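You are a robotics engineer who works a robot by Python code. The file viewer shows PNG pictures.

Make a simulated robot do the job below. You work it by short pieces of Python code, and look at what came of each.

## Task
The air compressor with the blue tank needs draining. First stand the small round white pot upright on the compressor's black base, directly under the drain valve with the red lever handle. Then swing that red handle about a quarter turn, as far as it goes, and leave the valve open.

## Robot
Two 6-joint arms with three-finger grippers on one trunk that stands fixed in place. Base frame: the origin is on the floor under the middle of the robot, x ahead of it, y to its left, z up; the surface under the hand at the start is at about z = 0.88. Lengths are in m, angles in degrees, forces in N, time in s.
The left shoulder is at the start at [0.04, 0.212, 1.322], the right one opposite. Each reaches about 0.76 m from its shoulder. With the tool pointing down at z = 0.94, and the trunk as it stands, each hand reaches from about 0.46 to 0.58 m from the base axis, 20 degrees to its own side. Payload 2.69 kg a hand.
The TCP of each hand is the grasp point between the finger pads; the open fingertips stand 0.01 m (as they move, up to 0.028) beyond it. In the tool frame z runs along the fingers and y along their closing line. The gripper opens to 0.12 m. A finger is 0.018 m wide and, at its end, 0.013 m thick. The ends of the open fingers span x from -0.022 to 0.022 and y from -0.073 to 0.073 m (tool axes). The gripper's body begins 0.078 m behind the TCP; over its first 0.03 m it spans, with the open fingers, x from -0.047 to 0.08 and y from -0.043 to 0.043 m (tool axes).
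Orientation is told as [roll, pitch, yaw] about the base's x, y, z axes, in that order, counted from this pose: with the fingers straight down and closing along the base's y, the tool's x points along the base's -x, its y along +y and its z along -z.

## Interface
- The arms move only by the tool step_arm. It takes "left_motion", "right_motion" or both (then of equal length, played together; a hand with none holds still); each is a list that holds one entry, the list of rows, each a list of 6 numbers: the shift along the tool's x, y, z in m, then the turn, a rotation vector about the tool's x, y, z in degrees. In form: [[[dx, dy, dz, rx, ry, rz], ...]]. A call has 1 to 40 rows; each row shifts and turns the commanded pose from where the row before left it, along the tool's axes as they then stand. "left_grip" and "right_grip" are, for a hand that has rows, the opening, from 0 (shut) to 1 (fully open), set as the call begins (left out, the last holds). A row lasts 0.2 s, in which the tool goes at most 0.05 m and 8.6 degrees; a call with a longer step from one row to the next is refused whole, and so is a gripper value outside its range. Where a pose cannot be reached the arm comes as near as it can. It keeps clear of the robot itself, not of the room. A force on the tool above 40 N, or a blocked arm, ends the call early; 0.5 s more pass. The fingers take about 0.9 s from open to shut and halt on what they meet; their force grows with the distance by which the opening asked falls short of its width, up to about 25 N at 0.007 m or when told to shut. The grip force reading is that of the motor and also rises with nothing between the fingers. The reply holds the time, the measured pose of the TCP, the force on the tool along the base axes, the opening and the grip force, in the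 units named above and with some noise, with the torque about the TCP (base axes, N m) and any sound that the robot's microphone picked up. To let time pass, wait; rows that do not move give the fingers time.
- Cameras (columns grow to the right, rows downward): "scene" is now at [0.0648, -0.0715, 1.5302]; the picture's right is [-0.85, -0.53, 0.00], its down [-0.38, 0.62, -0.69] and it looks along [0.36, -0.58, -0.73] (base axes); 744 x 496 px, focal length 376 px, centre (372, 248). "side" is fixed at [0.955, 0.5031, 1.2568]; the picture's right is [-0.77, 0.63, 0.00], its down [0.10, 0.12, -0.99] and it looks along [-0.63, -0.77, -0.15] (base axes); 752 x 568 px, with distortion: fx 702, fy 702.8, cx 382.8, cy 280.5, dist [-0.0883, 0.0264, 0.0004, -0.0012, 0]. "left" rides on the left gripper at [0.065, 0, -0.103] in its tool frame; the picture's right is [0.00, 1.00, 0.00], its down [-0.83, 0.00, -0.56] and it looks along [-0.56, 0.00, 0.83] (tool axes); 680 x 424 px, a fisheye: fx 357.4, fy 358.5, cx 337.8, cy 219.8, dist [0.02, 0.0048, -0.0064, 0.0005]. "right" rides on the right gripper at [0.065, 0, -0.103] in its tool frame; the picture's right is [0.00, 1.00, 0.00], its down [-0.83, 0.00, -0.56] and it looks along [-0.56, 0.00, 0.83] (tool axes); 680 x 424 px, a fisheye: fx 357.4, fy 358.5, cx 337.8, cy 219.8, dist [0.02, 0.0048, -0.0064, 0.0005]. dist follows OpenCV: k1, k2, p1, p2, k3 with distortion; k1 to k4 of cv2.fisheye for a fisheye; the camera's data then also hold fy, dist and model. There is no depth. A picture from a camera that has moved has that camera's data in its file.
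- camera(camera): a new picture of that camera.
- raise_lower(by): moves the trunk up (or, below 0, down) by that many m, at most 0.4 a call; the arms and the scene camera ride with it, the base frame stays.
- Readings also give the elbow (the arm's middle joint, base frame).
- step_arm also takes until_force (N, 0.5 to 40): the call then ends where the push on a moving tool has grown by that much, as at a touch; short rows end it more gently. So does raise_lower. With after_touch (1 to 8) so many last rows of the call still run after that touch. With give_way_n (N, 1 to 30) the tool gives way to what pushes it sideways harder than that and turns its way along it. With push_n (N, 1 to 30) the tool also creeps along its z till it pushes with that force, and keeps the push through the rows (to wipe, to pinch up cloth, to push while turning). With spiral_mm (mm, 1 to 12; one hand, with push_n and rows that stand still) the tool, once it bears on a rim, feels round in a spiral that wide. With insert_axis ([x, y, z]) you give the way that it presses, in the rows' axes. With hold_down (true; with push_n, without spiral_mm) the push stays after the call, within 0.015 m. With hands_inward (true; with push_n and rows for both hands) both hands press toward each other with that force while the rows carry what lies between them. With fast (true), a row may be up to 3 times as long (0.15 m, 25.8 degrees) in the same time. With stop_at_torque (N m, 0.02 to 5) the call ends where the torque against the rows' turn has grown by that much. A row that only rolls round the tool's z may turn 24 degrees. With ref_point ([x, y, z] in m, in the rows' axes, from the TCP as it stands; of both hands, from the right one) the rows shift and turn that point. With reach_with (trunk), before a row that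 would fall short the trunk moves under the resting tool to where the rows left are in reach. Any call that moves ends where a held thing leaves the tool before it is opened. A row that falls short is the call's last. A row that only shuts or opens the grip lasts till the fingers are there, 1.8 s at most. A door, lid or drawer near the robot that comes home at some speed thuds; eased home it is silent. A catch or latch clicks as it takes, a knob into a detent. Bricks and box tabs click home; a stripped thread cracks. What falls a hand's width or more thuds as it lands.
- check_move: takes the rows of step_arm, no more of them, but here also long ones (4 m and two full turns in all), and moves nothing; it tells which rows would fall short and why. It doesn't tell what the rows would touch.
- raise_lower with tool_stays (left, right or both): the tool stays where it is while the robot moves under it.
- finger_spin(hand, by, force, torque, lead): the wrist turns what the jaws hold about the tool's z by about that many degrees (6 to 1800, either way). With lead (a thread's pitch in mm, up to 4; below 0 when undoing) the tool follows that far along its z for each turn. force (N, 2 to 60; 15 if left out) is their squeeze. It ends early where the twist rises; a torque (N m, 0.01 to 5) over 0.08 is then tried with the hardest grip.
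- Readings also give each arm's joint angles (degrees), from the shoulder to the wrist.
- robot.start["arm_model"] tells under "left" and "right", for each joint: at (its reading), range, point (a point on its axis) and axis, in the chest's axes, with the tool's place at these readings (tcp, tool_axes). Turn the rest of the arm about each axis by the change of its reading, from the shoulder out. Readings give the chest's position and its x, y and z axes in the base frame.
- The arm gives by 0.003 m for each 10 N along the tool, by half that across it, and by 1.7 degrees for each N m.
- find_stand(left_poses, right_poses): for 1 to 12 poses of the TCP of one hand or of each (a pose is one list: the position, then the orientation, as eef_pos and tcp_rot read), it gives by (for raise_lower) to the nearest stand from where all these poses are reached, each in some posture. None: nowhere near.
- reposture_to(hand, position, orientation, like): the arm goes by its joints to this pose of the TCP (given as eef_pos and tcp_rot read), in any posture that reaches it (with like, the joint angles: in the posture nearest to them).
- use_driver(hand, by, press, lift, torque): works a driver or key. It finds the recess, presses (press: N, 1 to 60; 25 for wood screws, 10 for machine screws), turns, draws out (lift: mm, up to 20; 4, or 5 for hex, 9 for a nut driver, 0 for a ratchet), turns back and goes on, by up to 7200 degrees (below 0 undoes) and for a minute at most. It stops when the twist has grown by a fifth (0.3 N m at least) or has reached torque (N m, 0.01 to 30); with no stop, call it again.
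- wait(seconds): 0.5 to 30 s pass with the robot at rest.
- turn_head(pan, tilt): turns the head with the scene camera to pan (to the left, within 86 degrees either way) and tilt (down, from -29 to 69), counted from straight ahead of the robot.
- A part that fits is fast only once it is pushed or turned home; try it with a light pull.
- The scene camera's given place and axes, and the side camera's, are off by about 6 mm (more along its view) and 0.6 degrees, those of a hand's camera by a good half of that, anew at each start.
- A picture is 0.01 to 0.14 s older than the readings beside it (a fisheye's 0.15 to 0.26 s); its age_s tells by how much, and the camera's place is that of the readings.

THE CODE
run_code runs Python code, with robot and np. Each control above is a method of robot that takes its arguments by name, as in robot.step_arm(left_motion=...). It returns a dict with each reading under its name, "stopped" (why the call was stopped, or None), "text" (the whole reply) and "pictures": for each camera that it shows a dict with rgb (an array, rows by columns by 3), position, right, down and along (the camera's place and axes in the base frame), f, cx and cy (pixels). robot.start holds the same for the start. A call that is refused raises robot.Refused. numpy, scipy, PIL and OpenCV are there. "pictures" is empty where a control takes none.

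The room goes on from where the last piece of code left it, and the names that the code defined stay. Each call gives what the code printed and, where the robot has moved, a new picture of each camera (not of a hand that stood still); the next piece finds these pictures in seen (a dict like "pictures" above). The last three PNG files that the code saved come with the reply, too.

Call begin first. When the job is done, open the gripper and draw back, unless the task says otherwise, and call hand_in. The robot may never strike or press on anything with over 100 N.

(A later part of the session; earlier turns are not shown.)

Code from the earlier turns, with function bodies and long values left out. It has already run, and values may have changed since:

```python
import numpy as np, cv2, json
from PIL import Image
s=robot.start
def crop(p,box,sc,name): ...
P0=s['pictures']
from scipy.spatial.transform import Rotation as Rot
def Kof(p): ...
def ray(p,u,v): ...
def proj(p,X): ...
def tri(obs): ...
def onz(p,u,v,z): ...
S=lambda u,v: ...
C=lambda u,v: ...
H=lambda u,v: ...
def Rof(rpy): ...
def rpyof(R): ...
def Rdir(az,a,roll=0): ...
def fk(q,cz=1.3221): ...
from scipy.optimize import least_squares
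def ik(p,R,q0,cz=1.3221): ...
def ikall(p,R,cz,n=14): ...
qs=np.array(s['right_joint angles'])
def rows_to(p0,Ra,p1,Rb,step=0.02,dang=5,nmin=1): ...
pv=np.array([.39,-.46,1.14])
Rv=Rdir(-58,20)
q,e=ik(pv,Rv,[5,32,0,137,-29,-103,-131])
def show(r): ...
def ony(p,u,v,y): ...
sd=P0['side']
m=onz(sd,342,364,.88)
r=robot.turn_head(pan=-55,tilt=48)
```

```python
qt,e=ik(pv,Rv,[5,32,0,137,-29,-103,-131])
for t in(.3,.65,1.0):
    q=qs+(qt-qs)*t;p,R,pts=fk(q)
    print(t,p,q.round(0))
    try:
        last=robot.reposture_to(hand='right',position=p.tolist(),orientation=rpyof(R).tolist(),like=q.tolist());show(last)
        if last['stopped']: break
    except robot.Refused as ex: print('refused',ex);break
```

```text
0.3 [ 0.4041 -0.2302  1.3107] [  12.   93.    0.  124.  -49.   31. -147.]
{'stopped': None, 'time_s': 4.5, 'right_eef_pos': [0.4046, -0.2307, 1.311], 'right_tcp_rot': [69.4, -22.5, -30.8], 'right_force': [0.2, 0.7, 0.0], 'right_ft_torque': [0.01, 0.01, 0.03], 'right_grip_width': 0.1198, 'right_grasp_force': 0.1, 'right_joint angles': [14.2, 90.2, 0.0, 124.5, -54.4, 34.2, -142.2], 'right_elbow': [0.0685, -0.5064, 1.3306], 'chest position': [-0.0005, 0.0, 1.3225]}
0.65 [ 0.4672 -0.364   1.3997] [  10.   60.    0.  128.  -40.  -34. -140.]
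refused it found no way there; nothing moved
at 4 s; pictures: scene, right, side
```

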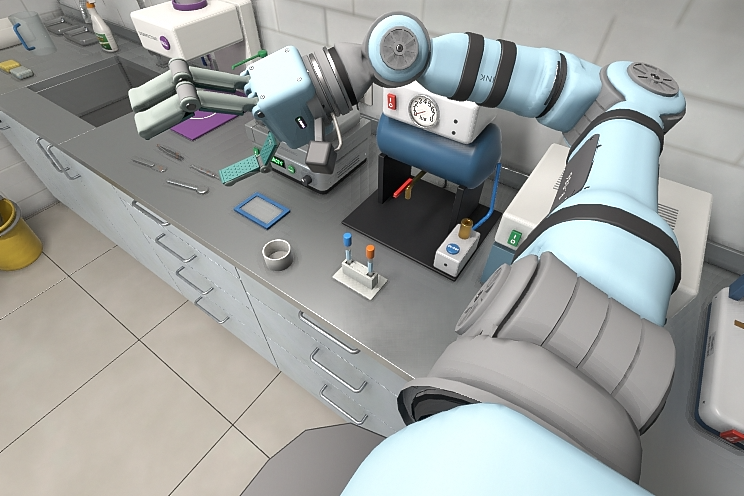

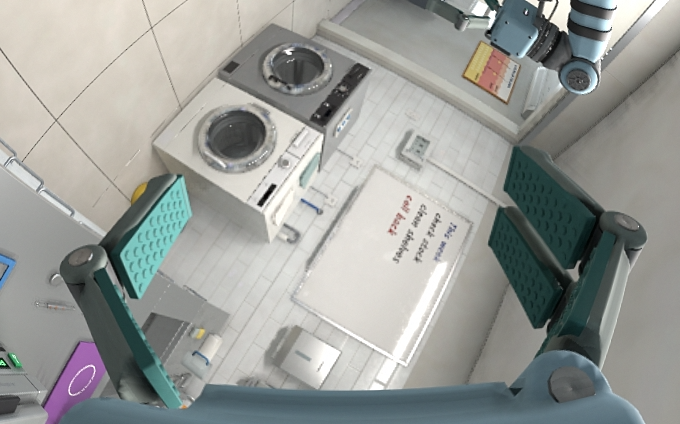

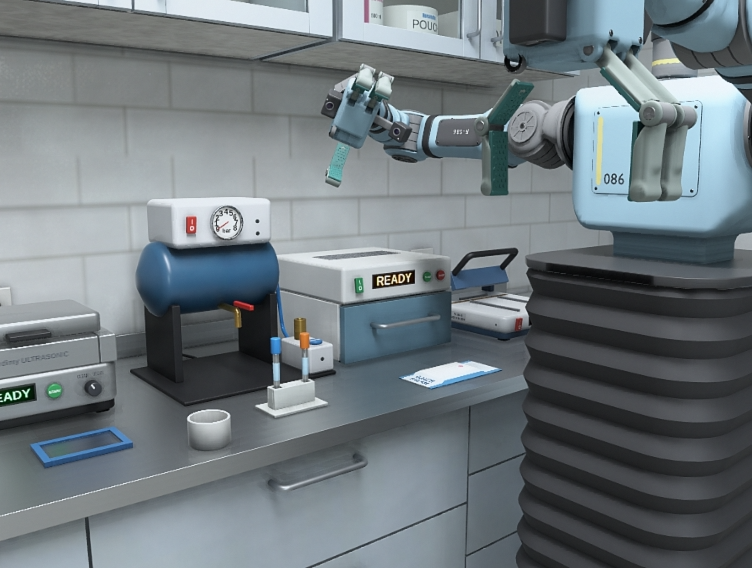

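```python
def cur(r=None):
    r=r or last; return np.array(r['right_eef_pos']),Rof(r['right_tcp_rot'])
def jrows(qa,qb,n):
    rows=[];pa,Ra,_=fk(qa)
    for t in np.linspace(0,1,n+1)[1:]:
        pb,Rb,pts=fk(qa+(qb-qa)*t);rows+=rows_to(pa,Ra,pb,Rb,.04,8);pa,Ra=pb,Rb
    return rows
qa=np.array(last['right_joint angles'])
for t in np.linspace(0,1,9):
    p,R,pts=fk(qa+(qt-qa)*t);print((qa+(qt-qa)*t).round(0),p,R[:,2],pts[3])
rows=jrows(qa,qt,30);print(len(rows))
print(robot.check_move(right_motion=[rows[:40]])['text'])
p0,Ra=cur()
print(robot.check_move(right_motion=[rows_to(p0,Ra,pv,Rv,.03,6)])['text'])
```

```text
[  14.   90.    0.  124.  -54.   34. -142.] [ 0.4028 -0.2306  1.3105] [ 0.594   0.7364 -0.3237] [ 0.0658 -0.5053  1.33  ]
[  13.   82.    0.  125.  -52.   18. -141.] [ 0.4271 -0.2271  1.3584] [0.6828 0.7304 0.0171] [ 0.0752 -0.5028  1.2908]
[  13.   75.    0.  126.  -49.    1. -140.] [ 0.4452 -0.2517  1.3984] [0.7481 0.5828 0.3172] [ 0.0832 -0.4948  1.252 ]
[  12.   67.    0.  127.  -46.  -16. -139.] [ 0.4573 -0.2985  1.4184] [0.7916 0.3215 0.5195] [ 0.0899 -0.4815  1.2144]
[  11.   59.    0.  128.  -43.  -32. -137.] [ 0.4629 -0.3567  1.4103] [ 0.8105 -0.0032  0.5857] [ 0.0951 -0.4632  1.1788]
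[  10.   51.    0.  129.  -40.  -49. -136.] [ 0.4606 -0.4132  1.3719] [ 0.7982 -0.3299  0.504 ] [ 0.0987 -0.4403  1.1457]
[   9.   43.    0.  130.  -37.  -65. -135.] [ 0.4486 -0.4549  1.3071] [ 0.7463 -0.5984  0.2915] [ 0.1009 -0.4131  1.116 ]
[   8.   35.    0.  131.  -34.  -82. -134.] [ 0.4253 -0.4722  1.2255] [ 0.6474 -0.7621 -0.01  ] [ 0.1016 -0.3822  1.09  ]
[   8.   28.    0.  132.  -32.  -98. -133.] [ 0.39 -0.46  1.14] [ 0.498  -0.7969 -0.342 ] [ 0.1011 -0.3481  1.0684]
30
every row is in reach
right hand would fall short: row 1, 2, 3, 4, 5, 6, 7, 8, 9, 10, 11, 12, 13, 14, 15, 16, 17, 18, 19 (row 1: the arm can't take that pose from this posture; short by 0.009 m and 5.0 degrees; another posture of the arm reaches the last pose; with reach_with the robot looks for a place from which the rows are in reach)
at 4 s; pictures: scene, side
```

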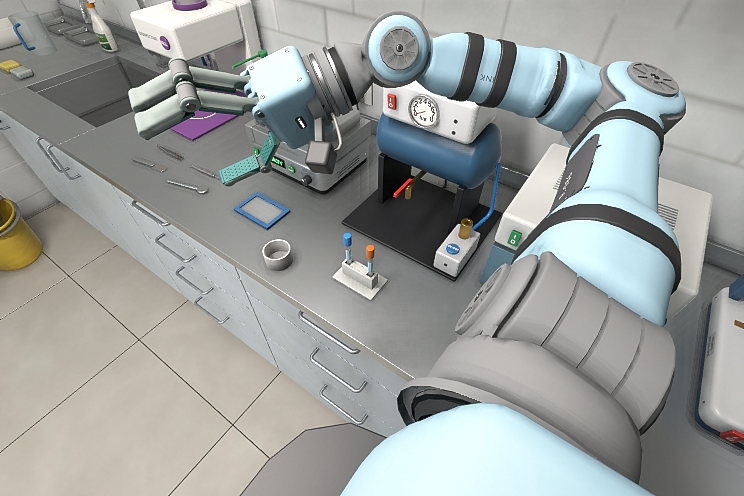

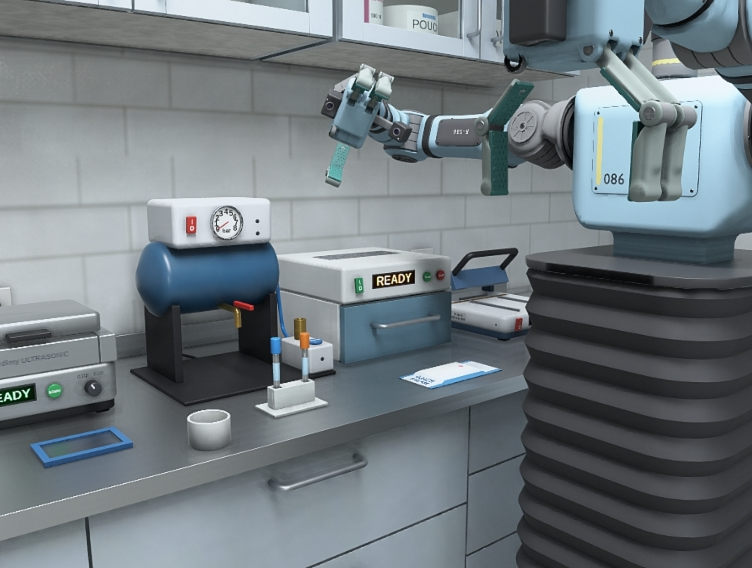

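```python
last=robot.step_arm(right_motion=[rows[:14]]);show(last);print((qa+(qt-qa)*14/30).round(0))
```

```text
{'stopped': None, 'time_s': 7.9, 'right_eef_pos': [0.4603, -0.3416, 1.415], 'right_tcp_rot': [130.6, 24.9, -64.1], 'right_force': [0.6, 0.2, 1.3], 'right_ft_torque': [-0.02, 0.02, 0.02], 'right_grip_width': 0.1198, 'right_grasp_force': 0.1, 'right_joint angles': [10.5, 61.5, 0.0, 127.9, -46.3, -28.3, -135.1], 'right_elbow': [0.092, -0.4696, 1.1899], 'chest position': [0.0001, -0.0006, 1.3211]}
[  11.   61.    0.  128.  -44.  -28. -138.]
at 8 s; pictures: scene, right, side
```

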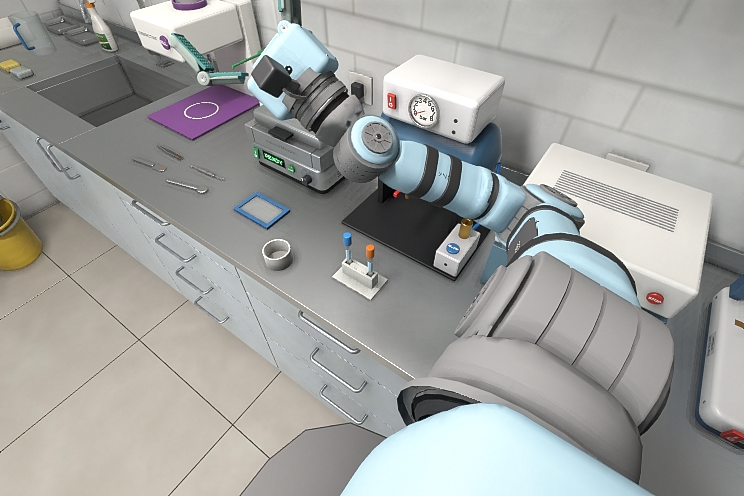

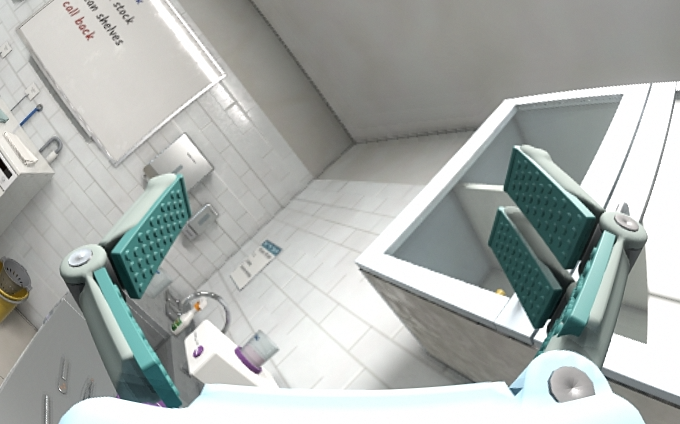

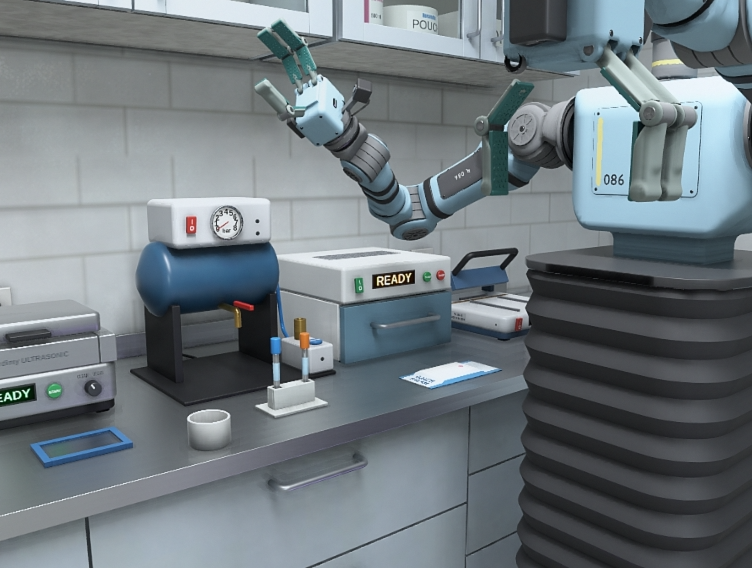

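```python
last=robot.step_arm(right_motion=[rows[14:]]);show(last)
def snap(cam='right'):
    return robot.camera(camera=cam)['pictures'][cam]
robot.wait(seconds=0.5)
V1=snap();u,v=proj(V1,[.37,-.62,1.0])[0];print(u,v)
crop(V1,(int(u)-100,int(v)-80,int(u)+100,int(v)+80),5,'a.png')
```

```text
{'stopped': None, 'time_s': 11.6, 'right_eef_pos': [0.3934, -0.457, 1.1395], 'right_tcp_rot': [-2.1, 69.9, 119.9], 'right_force': [0.2, -0.3, 0.4], 'right_ft_torque': [0.02, -0.02, 0.0], 'right_grip_width': 0.1198, 'right_grasp_force': 0.2, 'right_joint angles': [8.1, 26.9, 0.0, 131.5, -31.9, -98.4, -132.7], 'right_elbow': [0.1039, -0.3461, 1.0659], 'chest position': [0.0001, -0.0002, 1.3211]}
457.00503713386115 194.64299211535555
at 12 s; pictures: scene, right, side, a.png
```

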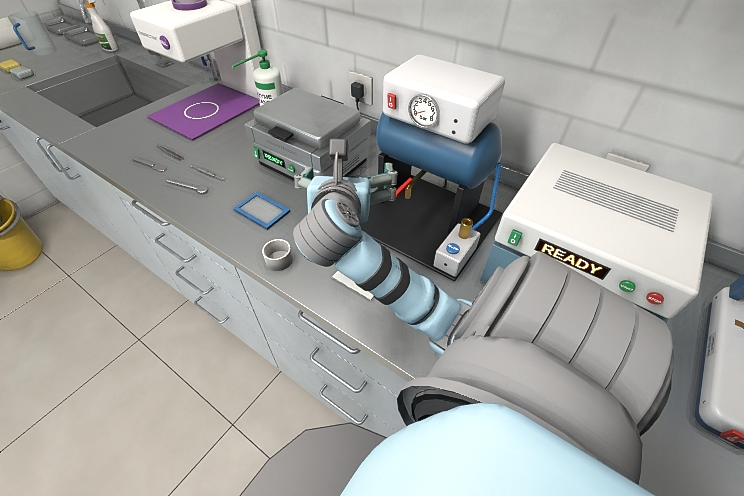

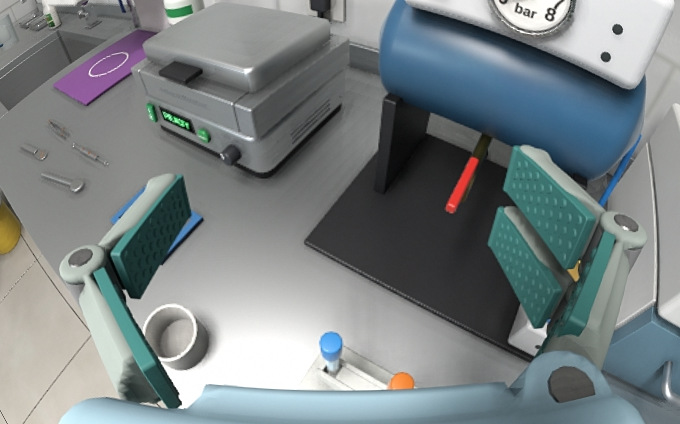

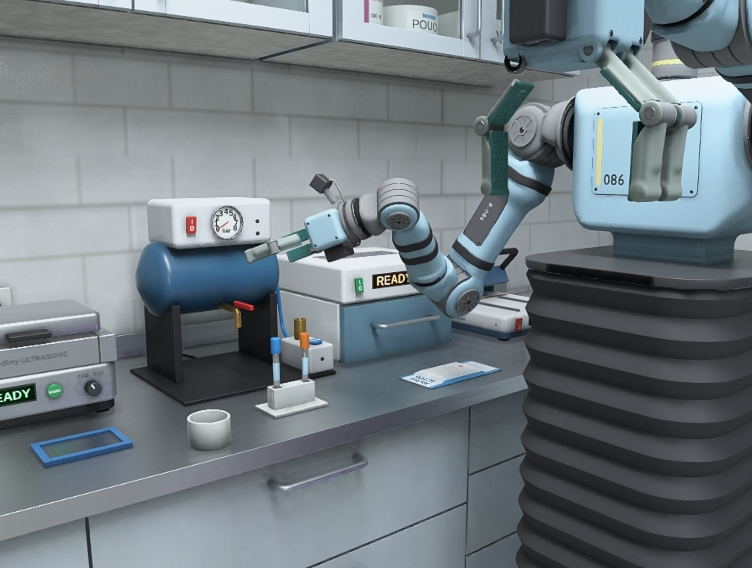

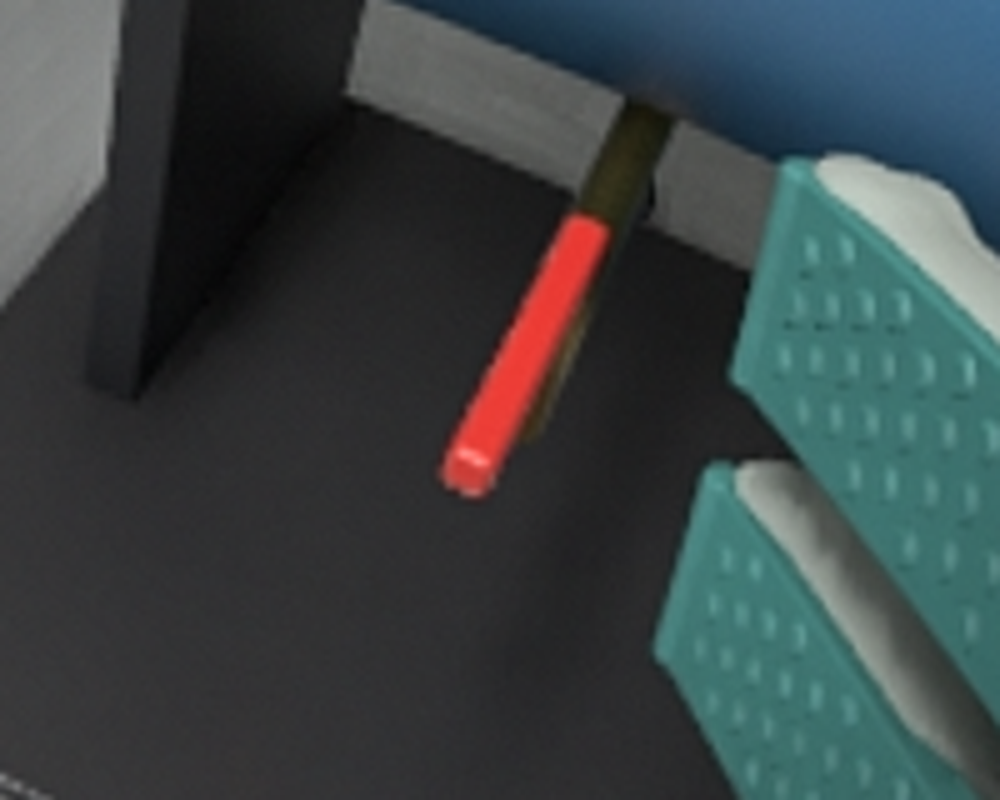

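```python
cmd=None
def plan(wps,step=.02,dang=5,start=None):
    p0,Ra=start or cur();rows=[]
    for p1,Rb in wps:
        p1=np.array(p1,float);rows+=rows_to(p0,Ra,p1,Rb,step,dang);p0,Ra=p1,Rb
    return rows
def poses(rows,start=None):
    p,R=start or cur();out=[]
    for r in rows:
        p=p+R@np.array(r[:3]);R=R@Rot.from_rotvec(np.radians(r[3:])).as_matrix();out.append((p,R))
    return out
def dry(rows,every=3):
    q=np.array(last['right_joint angles']);cz=last['chest position'][2]
    ps=poses(rows)
    for i,(p,R) in enumerate(ps):
        q,e=ik(p,R,q,cz)
        if i%every==0 or i==len(ps)-1 or e>1: print(i,p.round(3),q.round(0),'elb',fk(q,cz)[2][3].round(3),'wr',fk(q,cz)[2][5].round(3),round(e,1))
def go(wps,step=.02,dang=5,grip=None,**kw):
    global last
    rows=plan(wps,step,dang);assert len(rows)<=40,len(rows)
    t=robot.check_move(right_motion=[rows])['text']
    if 'every row is in reach' not in t: print('NOT MOVED',t);return None
    if grip is not None: kw['right_grip']=grip
    last=robot.step_arm(right_motion=[rows],**kw);show(last);return last
w=[((.29,-.53,1.08),Rdir(-55,12))]
dry(plan(w))
go(w)
last=robot.wait(seconds=0.5)
V2=snap();u,v=proj(V2,[.37,-.62,1.0])[0];print(u,v)
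crop(V2,(int(u)-100,int(v)-80,int(u)+100,int(v)+80),5,'a.png')
```

```text
0 [ 0.379 -0.467  1.131] [   3.   32.    0.  133.  -30.  -97. -127.] elb [ 0.078 -0.366  1.073] wr [ 0.267 -0.292  1.203] 0.0
3 [ 0.334 -0.499  1.106] [ -18.   49.    0.  135.  -27.  -93. -102.] elb [ 0.006 -0.434  1.131] wr [ 0.216 -0.322  1.164] 0.0
6 [ 0.29 -0.53  1.08] [-41.  66.   0. 132. -32. -91. -73.] elb [-0.019 -0.479  1.212] wr [ 0.166 -0.353  1.126] 0.0
{'stopped': None, 'time_s': 13.9, 'right_eef_pos': [0.2889, -0.5334, 1.077], 'right_tcp_rot': [0.5, 77.9, 126.1], 'right_force': [1.0, -0.1, 0.1], 'right_ft_torque': [-0.02, 0.01, -0.07], 'right_grip_width': 0.1198, 'right_grasp_force': 0.0, 'right_joint angles': [-42.4, 66.4, 0.0, 130.7, -32.1, -89.4, -71.2], 'right_elbow': [-0.0176, -0.4806, 1.2171], 'chest position': [0.0008, -0.0003, 1.3229]}
315.06851317554634 175.66145949268713
at 14 s; pictures: scene, right, side, a.png
```

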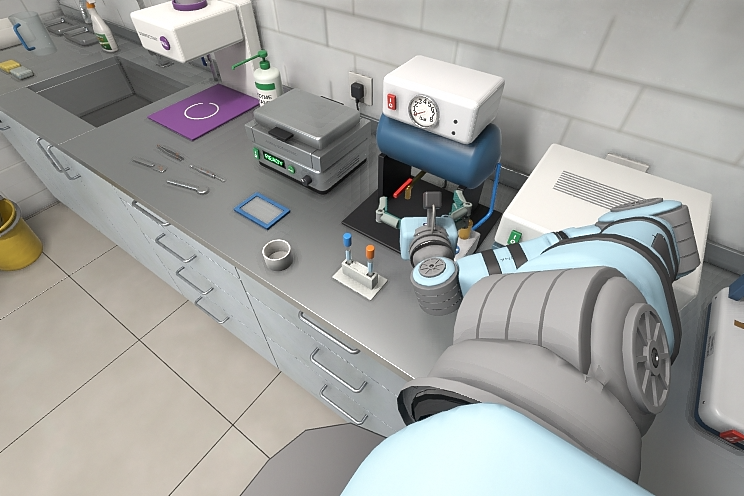

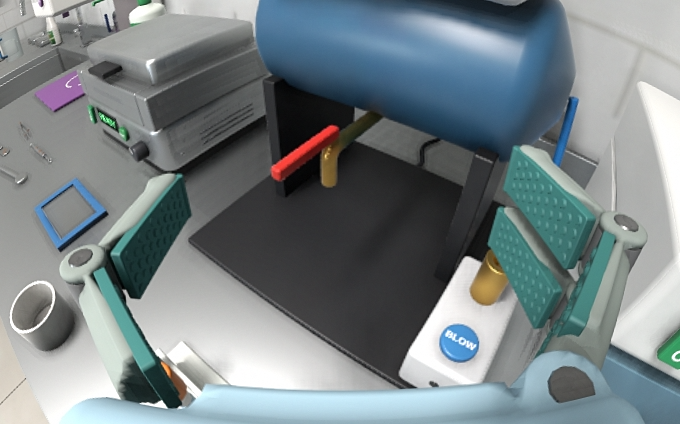

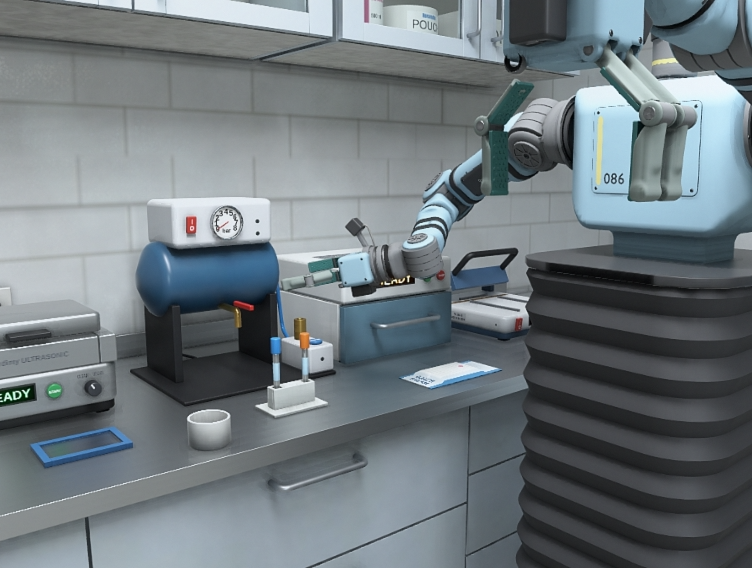

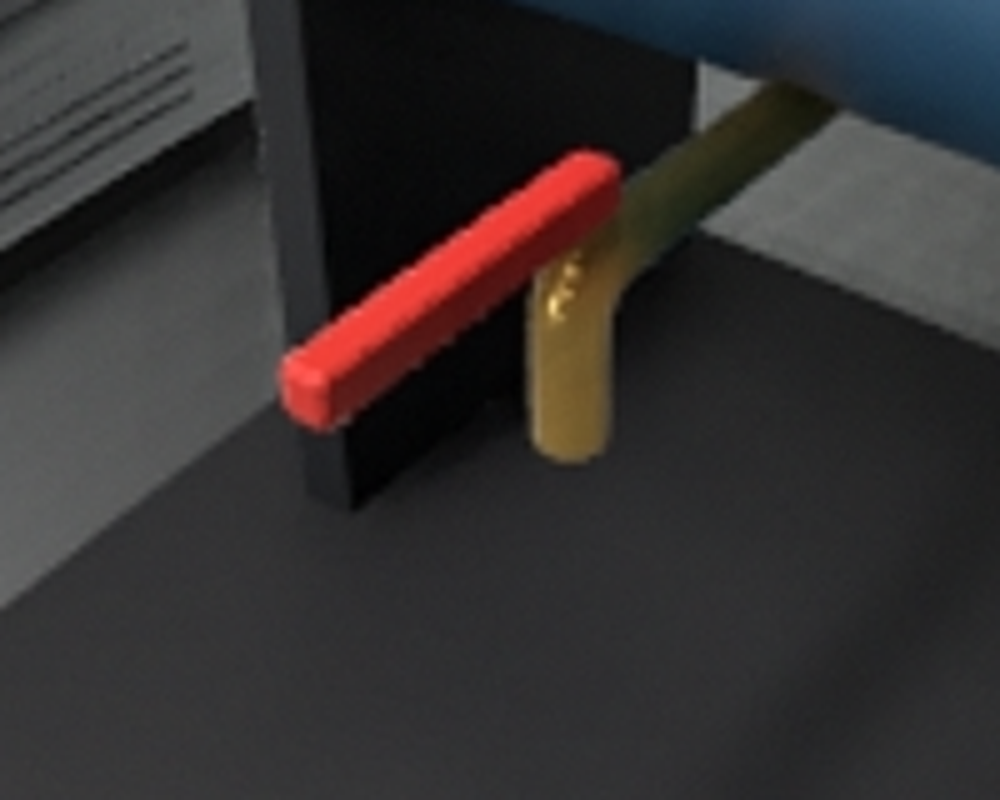

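```python
A1=lambda u,v:(V1,357+u/5-.5,114+v/5-.5)
A2=lambda u,v:(V2,215+u/5-.5,95+v/5-.5)
print('spout',tri([A2(570,440),H(421,513),S(474,585)]),tri([A2(570,440),H(421,513)]))
print('handle tip face',tri([A1(467,472),A2(305,395),S(530,511)]),tri([A1(467,472),A2(305,395)]))
print('handle root top',tri([A1(590,219),A2(600,155),H(355,565)]),tri([A1(590,219),A2(600,155),H(355,565),S(462,485)]))
print('leg foot',tri([A1(135,400),A2(352,512)]))
print('base corner',tri([(V1,304.5,241),(V2,188.5,240),H(677,655)]))
print('blue cap',tri([(V1,330.5,340),H(831,582),S(622,633)]))
print('orange cap',tri([(V1,402,381),H(819,452),S(738,613)]))
print('pot',tri([(V1,170,332),(V2,33,306),H(996,757)]),tri([(V1,170,332),(V2,33,306),H(996,757),S(355,946)]))
print('blow btn',tri([(V2,459,341),H(492,155)]))
print('box top front-left',tri([(V2,408,352),H(556,212)]), 'box top back-left',tri([(V2,468,256),H(350,238)]))
print('right leg top',tri([(V2,476,151),H(228,350)]))
crop(V2,(380,200,560,400),4,'a.png')
crop(V1,(120,280,240,390),6,'b.png')
```

```text
spout (array([ 0.3696, -0.6322,  0.9833]), [0.0026, 0.0023, 0.0006]) (array([ 0.3647, -0.6255,  0.992 ]), [0.0022, 0.0022])
handle tip face (array([ 0.3686, -0.5802,  1.026 ]), [0.0005, 0.002, 0.0015]) (array([ 0.3683, -0.5793,  1.028 ]), [0.0011, 0.0011])
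handle root top (array([ 0.3674, -0.6366,  1.0338]), [0.0009, 0.0025, 0.0023]) (array([ 0.3694, -0.6406,  1.0295]), [0.0012, 0.003, 0.0029, 0.0016])
leg foot (array([ 0.4616, -0.6741,  0.89  ]), [0.0008, 0.0008])
base corner (array([ 0.5079, -0.5635,  0.885 ]), [0.0007, 0.002, 0.0027])
blue cap (array([ 0.3978, -0.4508,  0.9982]), [0.0027, 0.0028, 0.0005])
orange cap (array([ 0.3426, -0.4508,  0.9986]), [0.0027, 0.0027, 0.0008])
pot (array([ 0.549 , -0.3882,  0.9168]), [0.0021, 0.0025, 0.003]) (array([ 0.5477, -0.3883,  0.9181]), [0.0016, 0.0027, 0.0031, 0.0006])
blow btn (array([ 0.2286, -0.5738,  0.9718]), [0.0021, 0.0021])
box top front-left (array([ 0.2509, -0.5439,  0.9867]), [0.0021, 0.0021]) box top back-left (array([ 0.2512, -0.6435,  0.9693]), [0.0008, 0.0008])
right leg top (array([ 0.2719, -0.6574,  1.0438]), [0.0008, 0.0008])
at 14 s; pictures: a.png, b.png
```

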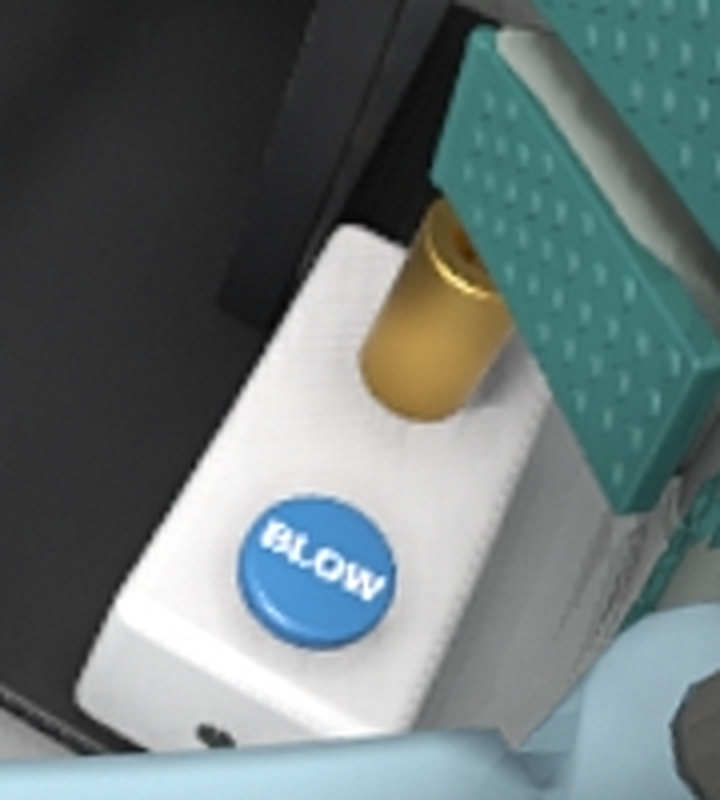

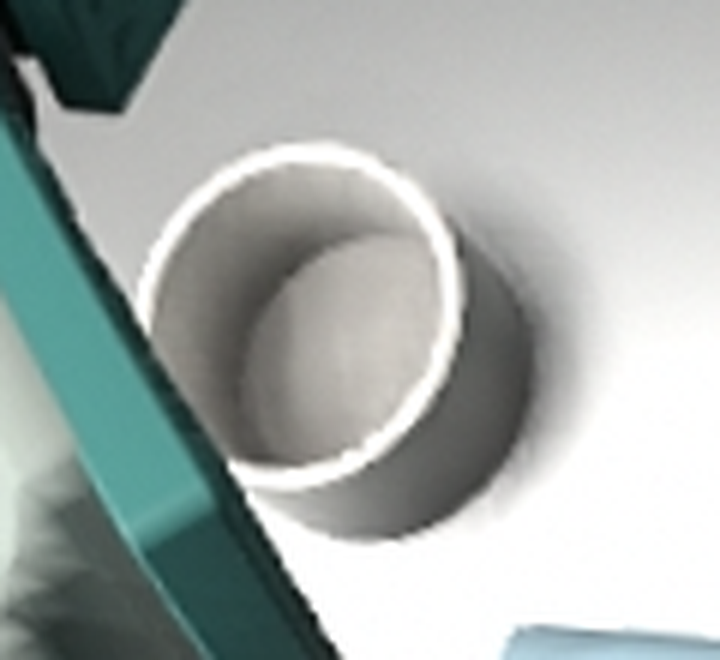

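```python
Rp=Rdir(-35,22)
w=[((.38,-.46,1.11),Rdir(-50,20)),((.47,-.37,1.08),Rp),((.50,-.355,.99),Rp)]
dry(plan(w))
go(w)
last=robot.wait(seconds=0.5)
V3=snap();u,v=proj(V3,[.548,-.388,.91])[0];print(u,v)
crop(V3,(int(u)-100,int(v)-80,int(u)+100,int(v)+80),5,'a.png')
```

```text
0 [ 0.303 -0.522  1.082] [-36.  62.   0. 132. -30. -88. -80.] elb [-0.02  -0.471  1.196] wr [ 0.177 -0.349  1.132] 0.0
3 [ 0.341 -0.491  1.096] [ -20.   50.    0.  134.  -26.  -88. -101.] elb [ 0.    -0.436  1.136] wr [ 0.212 -0.325  1.159] 0.0
6 [ 0.38 -0.46  1.11] [  -5.   37.    0.  134.  -24.  -90. -121.] elb [ 0.046 -0.389  1.087] wr [ 0.247 -0.301  1.185] 0.0
9 [ 0.419 -0.421  1.097] [   0.   24.    0.  129.  -26.  -82. -133.] elb [ 0.068 -0.333  1.056] wr [ 0.269 -0.279  1.176] 0.0
12 [ 0.457 -0.383  1.084] [   5.   15.    0.  124.  -27.  -74. -142.] elb [ 0.089 -0.287  1.043] wr [ 0.294 -0.259  1.166] 0.0
15 [ 0.482 -0.364  1.044] [   5.    9.    0.  114.  -31.  -63. -141.] elb [ 0.092 -0.258  1.037] wr [ 0.315 -0.247  1.127] 0.0
18 [ 0.5   -0.355  0.99 ] [   6.    5.    0.  100.  -39.  -51. -134.] elb [ 0.095 -0.239  1.035] wr [ 0.333 -0.238  1.073] 0.0
{'stopped': None, 'time_s': 18.7, 'right_eef_pos': [0.5003, -0.3538, 0.993], 'right_tcp_rot': [-0.2, 68.3, 144.7], 'right_force': [0.9, -0.4, -0.6], 'right_ft_torque': [0.0, 0.0, 0.05], 'right_grip_width': 0.1198, 'right_grasp_force': 0.1, 'right_joint angles': [5.6, 5.0, 0.0, 100.6, -38.8, -51.7, -133.9], 'right_elbow': [0.0966, -0.2385, 1.0337], 'chest position': [0.0008, 0.0002, 1.3229]}
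337.0238259174726 213.67448826819364
at 19 s; pictures: scene, right, side, a.png
```

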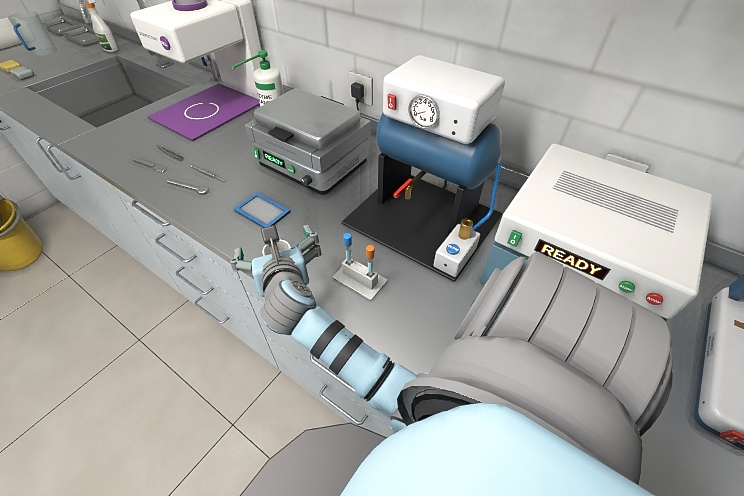

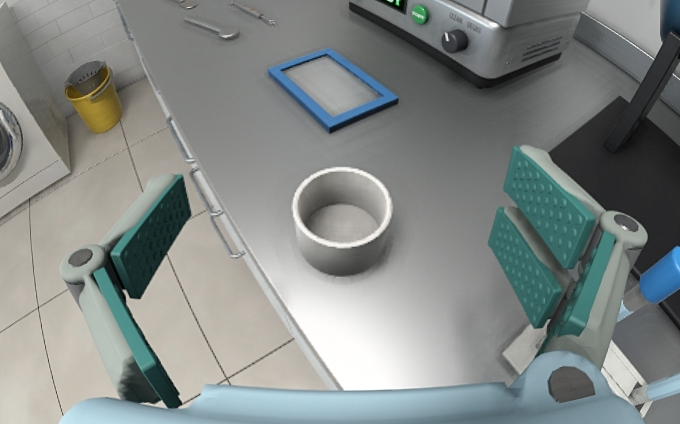

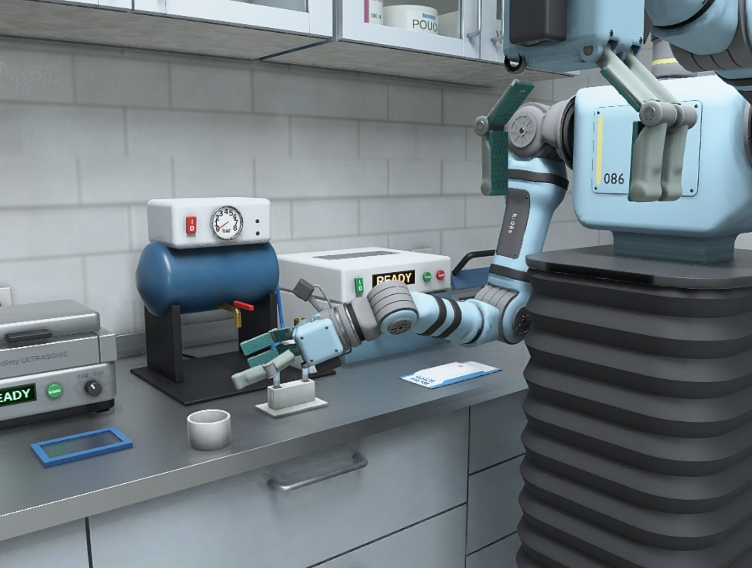

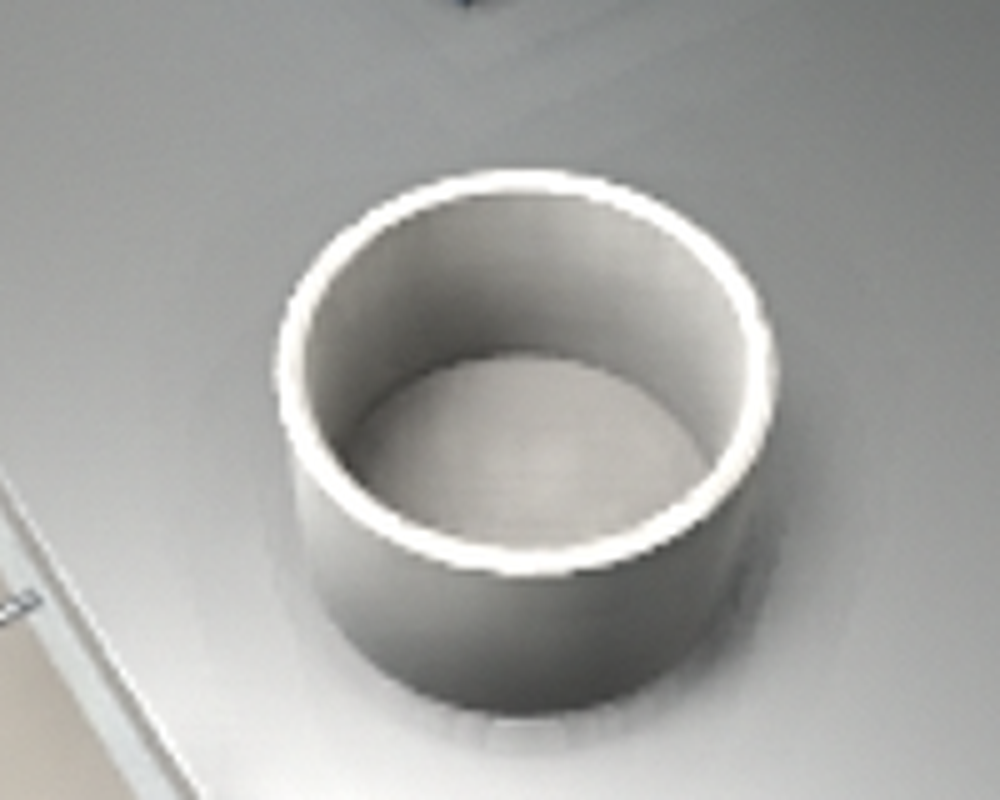

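```python
A3=lambda u,v:(V3,237+u/5-.5,133+v/5-.5)
B1=lambda u,v:(V1,120+u/6-.5,280+v/6-.5)
rim=[A3(277,372),A3(778,372),A3(527,170),A3(527,576),B1(315,142),B1(464,295),B1(280,491),B1(138,310),H(938,757),H(1054,757),H(996,712),H(996,801),S(268,950),S(443,943),S(355,917),S(355,976)]
def f(x):
    return [np.hypot(*(onz(*o,x[2])[:2]-x[:2]))-x[3] for o in rim[:12]]
r=least_squares(f,[.548,-.388,.92,.03]);print(r.x,np.round(r.fun,4))
for z in(.915,.92,.925):
    pts=np.array([onz(*o,z) for o in rim[:4]]);print(z,pts.mean(0),np.linalg.norm(pts[0]-pts[1]),np.linalg.norm(pts[2]-pts[3]))
for z in(.875,.88,.885): print(z,onz(*A3(527,714),z), np.hypot(*(onz(*A3(527,714),z)[:2]-r.x[:2])))
print('side',tri([A3(527,368),S(355,946)]))
```

```text
[ 0.542  -0.3871  0.9275  0.0295] [-0.0008 -0.0004 -0.0004 -0.0005  0.0013  0.0013 -0.0008 -0.0011 -0.0013
  0.0024 -0.0002  0.0005]
0.915 [ 0.5486 -0.3921  0.915 ] 0.06198513359659858 0.06251299442801216
0.92 [ 0.5455 -0.3899  0.92  ] 0.0602311682995811 0.060744092491735596
0.925 [ 0.5425 -0.3877  0.925 ] 0.058477203002563566 0.05897519055545918
0.875 [ 0.5253 -0.376   0.875 ] 0.020091606178648014
0.88 [ 0.5233 -0.3746  0.88  ] 0.022477146826593648
0.885 [ 0.5214 -0.3732  0.885 ] 0.02486336486110589
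side (array([ 0.5464, -0.3905,  0.9172]), [0.0003, 0.0003])
at 19 s; pictures: none, as the robot has not moved
```

```python
p,R=cur()
tp=np.array([[.009,-.06,.01],[-.009,-.06,.01],[.022,.06,.01],[.004,.06,.01],[-.004,.06,.01],[-.022,.06,.01]])
print(proj(V3,tp@R.T+p))
crop(V3,(140,130,240,260),6,'a.png');crop(V3,(460,130,560,260),6,'b.png')
def adj(pic,x):
    B=np.stack([pic['right'],pic['down'],pic['along']],1);q=dict(pic)
    q['position']=np.array(pic['position'])+B@x[:3];B2=B@Rot.from_rotvec(np.radians(x[3:6])).as_matrix()
    q['right'],q['down'],q['along']=B2.T;return q
feats={'spout':[A2(570,440),H(421,513),S(474,585),C(641,350)],
'htip':[A1(467,472),A2(305,395),S(530,511),C(591,347)],
'hroot':[A1(590,219),A2(600,155),H(355,565),S(462,485),C(652,277)],
'leg':[A1(135,400),A2(352,512),(V3,615,152)],
'corner':[(V1,304.5,241),(V2,188.5,240),H(677,655),S(260,892),C(385,457)],
'corner2':[S(863,765),C(843,664),H(600,68)],
'blue':[(V1,330.5,340),H(831,582),S(622,633),C(406,508)],
'orange':[(V1,402,381),H(819,452),S(738,613),C(499,553)],
'pot':[(V1,170,332),(V2,33,306),H(996,757),S(355,946),C(124,577),A3(527,364)],
'brass':[S(719,555),C(879,438),H(338,189)],
'blow':[(V2,459,341),H(492,155),S(783,643),C(829,544)],
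'fr1':[(V3,330.5,126),(V2,61,248),(P0['right'],305,279),C(84,490)],
}
def bundle(feats):
    names=list(feats);X0=np.concatenate([tri(feats[n])[0] for n in names])
    def res(x):
        out=[];cache={}
        for i,n in enumerate(names):
            for pic,u,v in feats[n]:
                k={'fisheye':0,'radial':1,None:2}[pic.get('model')]
                if id(pic) not in cache: cache[id(pic)]=adj(pic,x[6*k:6*k+6])
                out+=list((proj(cache[id(pic)],x[18+3*i:21+3*i])[0]-[u,v])/(1.2 if k==0 else .7))
        return np.r_[out,x[:18]/np.array([.002]*3+[.25]*3+([.004]*3+[.4]*3)*2)]
    r=least_squares(res,np.r_[np.zeros(18),X0],loss='soft_l1',x_scale='jac')
    print(r.x[:18].reshape(3,6),'rms',np.sqrt(np.mean(r.fun**2)))
    for i,n in enumerate(names): print(n,r.x[18+3*i:21+3*i])
    return r.x[:18].reshape(3,6)
CAL=bundle(feats)
print(proj(adj(V3,CAL[0]),tp@R.T+p))
```

```text
[[175.5453 178.5944]
 [185.5391 218.7246]
 [503.513  147.2877]
 [493.5224 191.0528]
 [489.0403 208.9065]
 [479.1209 245.4642]]
[[-0.002   0.0008 -0.0006  0.0466 -0.1205 -0.1987]
 [ 0.0006 -0.0003 -0.0002  0.1404 -0.0436 -0.1617]
 [-0.0002  0.0018 -0.005  -0.0964 -0.1394 -0.2261]] rms 0.522578214859199
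spout [ 0.37   -0.6315  0.9854]
htip [ 0.3699 -0.5772  1.0279]
hroot [ 0.3705 -0.6398  1.031 ]
leg [ 0.4625 -0.6707  0.892 ]
corner [ 0.5083 -0.5624  0.8862]
corner2 [ 0.2021 -0.5634  0.8872]
blue [ 0.398  -0.4511  1.0007]
orange [ 0.343  -0.4511  1.0012]
pot [ 0.5468 -0.3877  0.9199]
brass [ 0.2307 -0.6428  0.9799]
blow [ 0.2298 -0.5894  0.946 ]
fr1 [ 0.6437 -0.4443  0.8847]
[[181.9647 176.3203]
 [191.4522 216.5775]
 [508.5876 146.6822]
 [498.3906 190.1154]
 [493.8101 207.8636]
 [483.6576 244.2642]]
at 19 s; pictures: a.png, b.png
```

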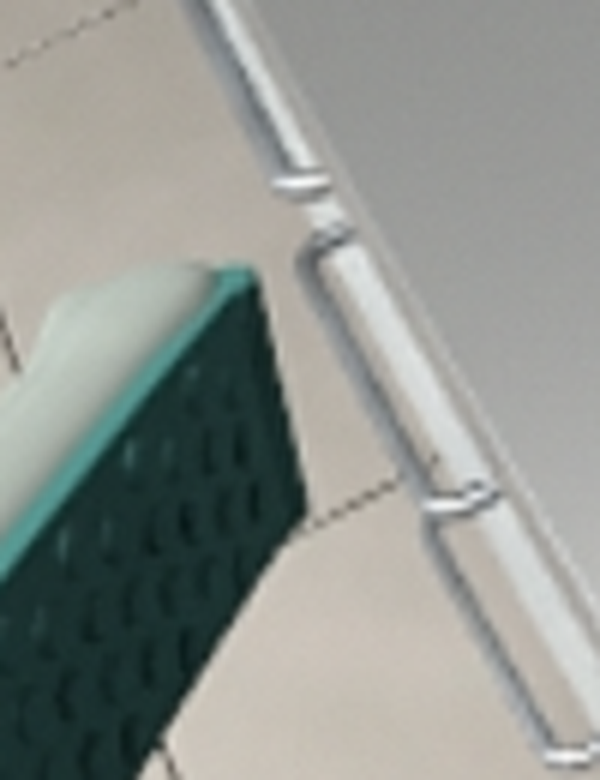

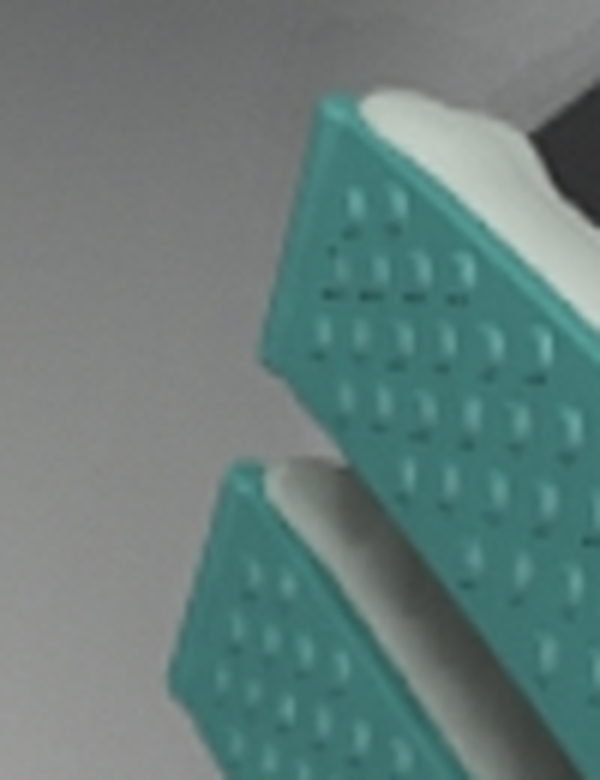

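```python
pot=np.array([.5468,-.3877,.92])
h=np.array([np.cos(np.radians(-35)),np.sin(np.radians(-35)),0])
pg=pot-0.011*h;pg[2]=.9145
w=[(pg-0.025*h+[0,0,.03],Rp)]
dry(plan(w+[(pg,Rp)]))
go(w,step=.015,grip=.76)
go([(pg,Rp)],step=.005,until_force=5)
last=robot.wait(seconds=0.5);show(last);print(pg)
sp=snap('side');crop(sp,(160,330,340,470),5,'a.png')
```

```text
0 [ 0.506 -0.358  0.977] [   6.    6.    0.   96.  -40.  -49. -131.] elb [ 0.099 -0.24   1.036] wr [ 0.339 -0.241  1.059] 0.0
3 [ 0.528 -0.374  0.93 ] [  11.    7.    0.   78.  -48.  -39. -118.] elb [ 0.122 -0.248  1.043] wr [ 0.36  -0.257  1.012] 0.0
4 [ 0.538 -0.381  0.914] [  14.    7.    0.   70.  -52.  -35. -113.] elb [ 0.136 -0.25   1.047] wr [ 0.37  -0.264  0.997] 0.0
{'stopped': None, 'time_s': 20.5, 'right_eef_pos': [0.5157, -0.3669, 0.9433], 'right_tcp_rot': [0.5, 67.9, 145.4], 'right_force': [0.0, 0.8, -0.2], 'right_ft_torque': [-0.03, -0.03, -0.04], 'right_grip_width': 0.0906, 'right_grasp_force': 0.0, 'right_joint angles': [8.2, 6.4, 0.0, 85.7, -44.6, -42.8, -123.4], 'right_elbow': [0.106, -0.2441, 1.0391], 'chest position': [0.0011, -0.0, 1.3229]}
{'stopped': None, 'time_s': 22.6, 'right_eef_pos': [0.5404, -0.381, 0.9135], 'right_tcp_rot': [-0.6, 68.0, 144.3], 'right_force': [0.0, 0.2, 0.0], 'right_ft_torque': [0.01, 0.0, -0.02], 'right_grip_width': 0.0906, 'right_grasp_force': 0.0, 'right_joint angles': [14.2, 7.5, 0.0, 70.0, -52.2, -35.4, -112.3], 'right_elbow': [0.1421, -0.2485, 1.048], 'chest position': [0.0009, 0.0001, 1.3229]}
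{'stopped': None, 'time_s': 23.1, 'right_eef_pos': [0.54, -0.3807, 0.9135], 'right_tcp_rot': [-0.6, 68.0, 144.3], 'right_force': [0.3, 0.6, -0.1], 'right_ft_torque': [-0.01, -0.02, 0.0], 'right_grip_width': 0.0906, 'right_grasp_force': 0.0, 'right_joint angles': [14.1, 7.5, 0.0, 70.1, -52.0, -35.5, -112.5], 'right_elbow': [0.1421, -0.2485, 1.048], 'chest position': [0.0009, 0.0002, 1.3229]}
[ 0.5378 -0.3814  0.9145]
at 23 s; pictures: scene, right, side, a.png
```

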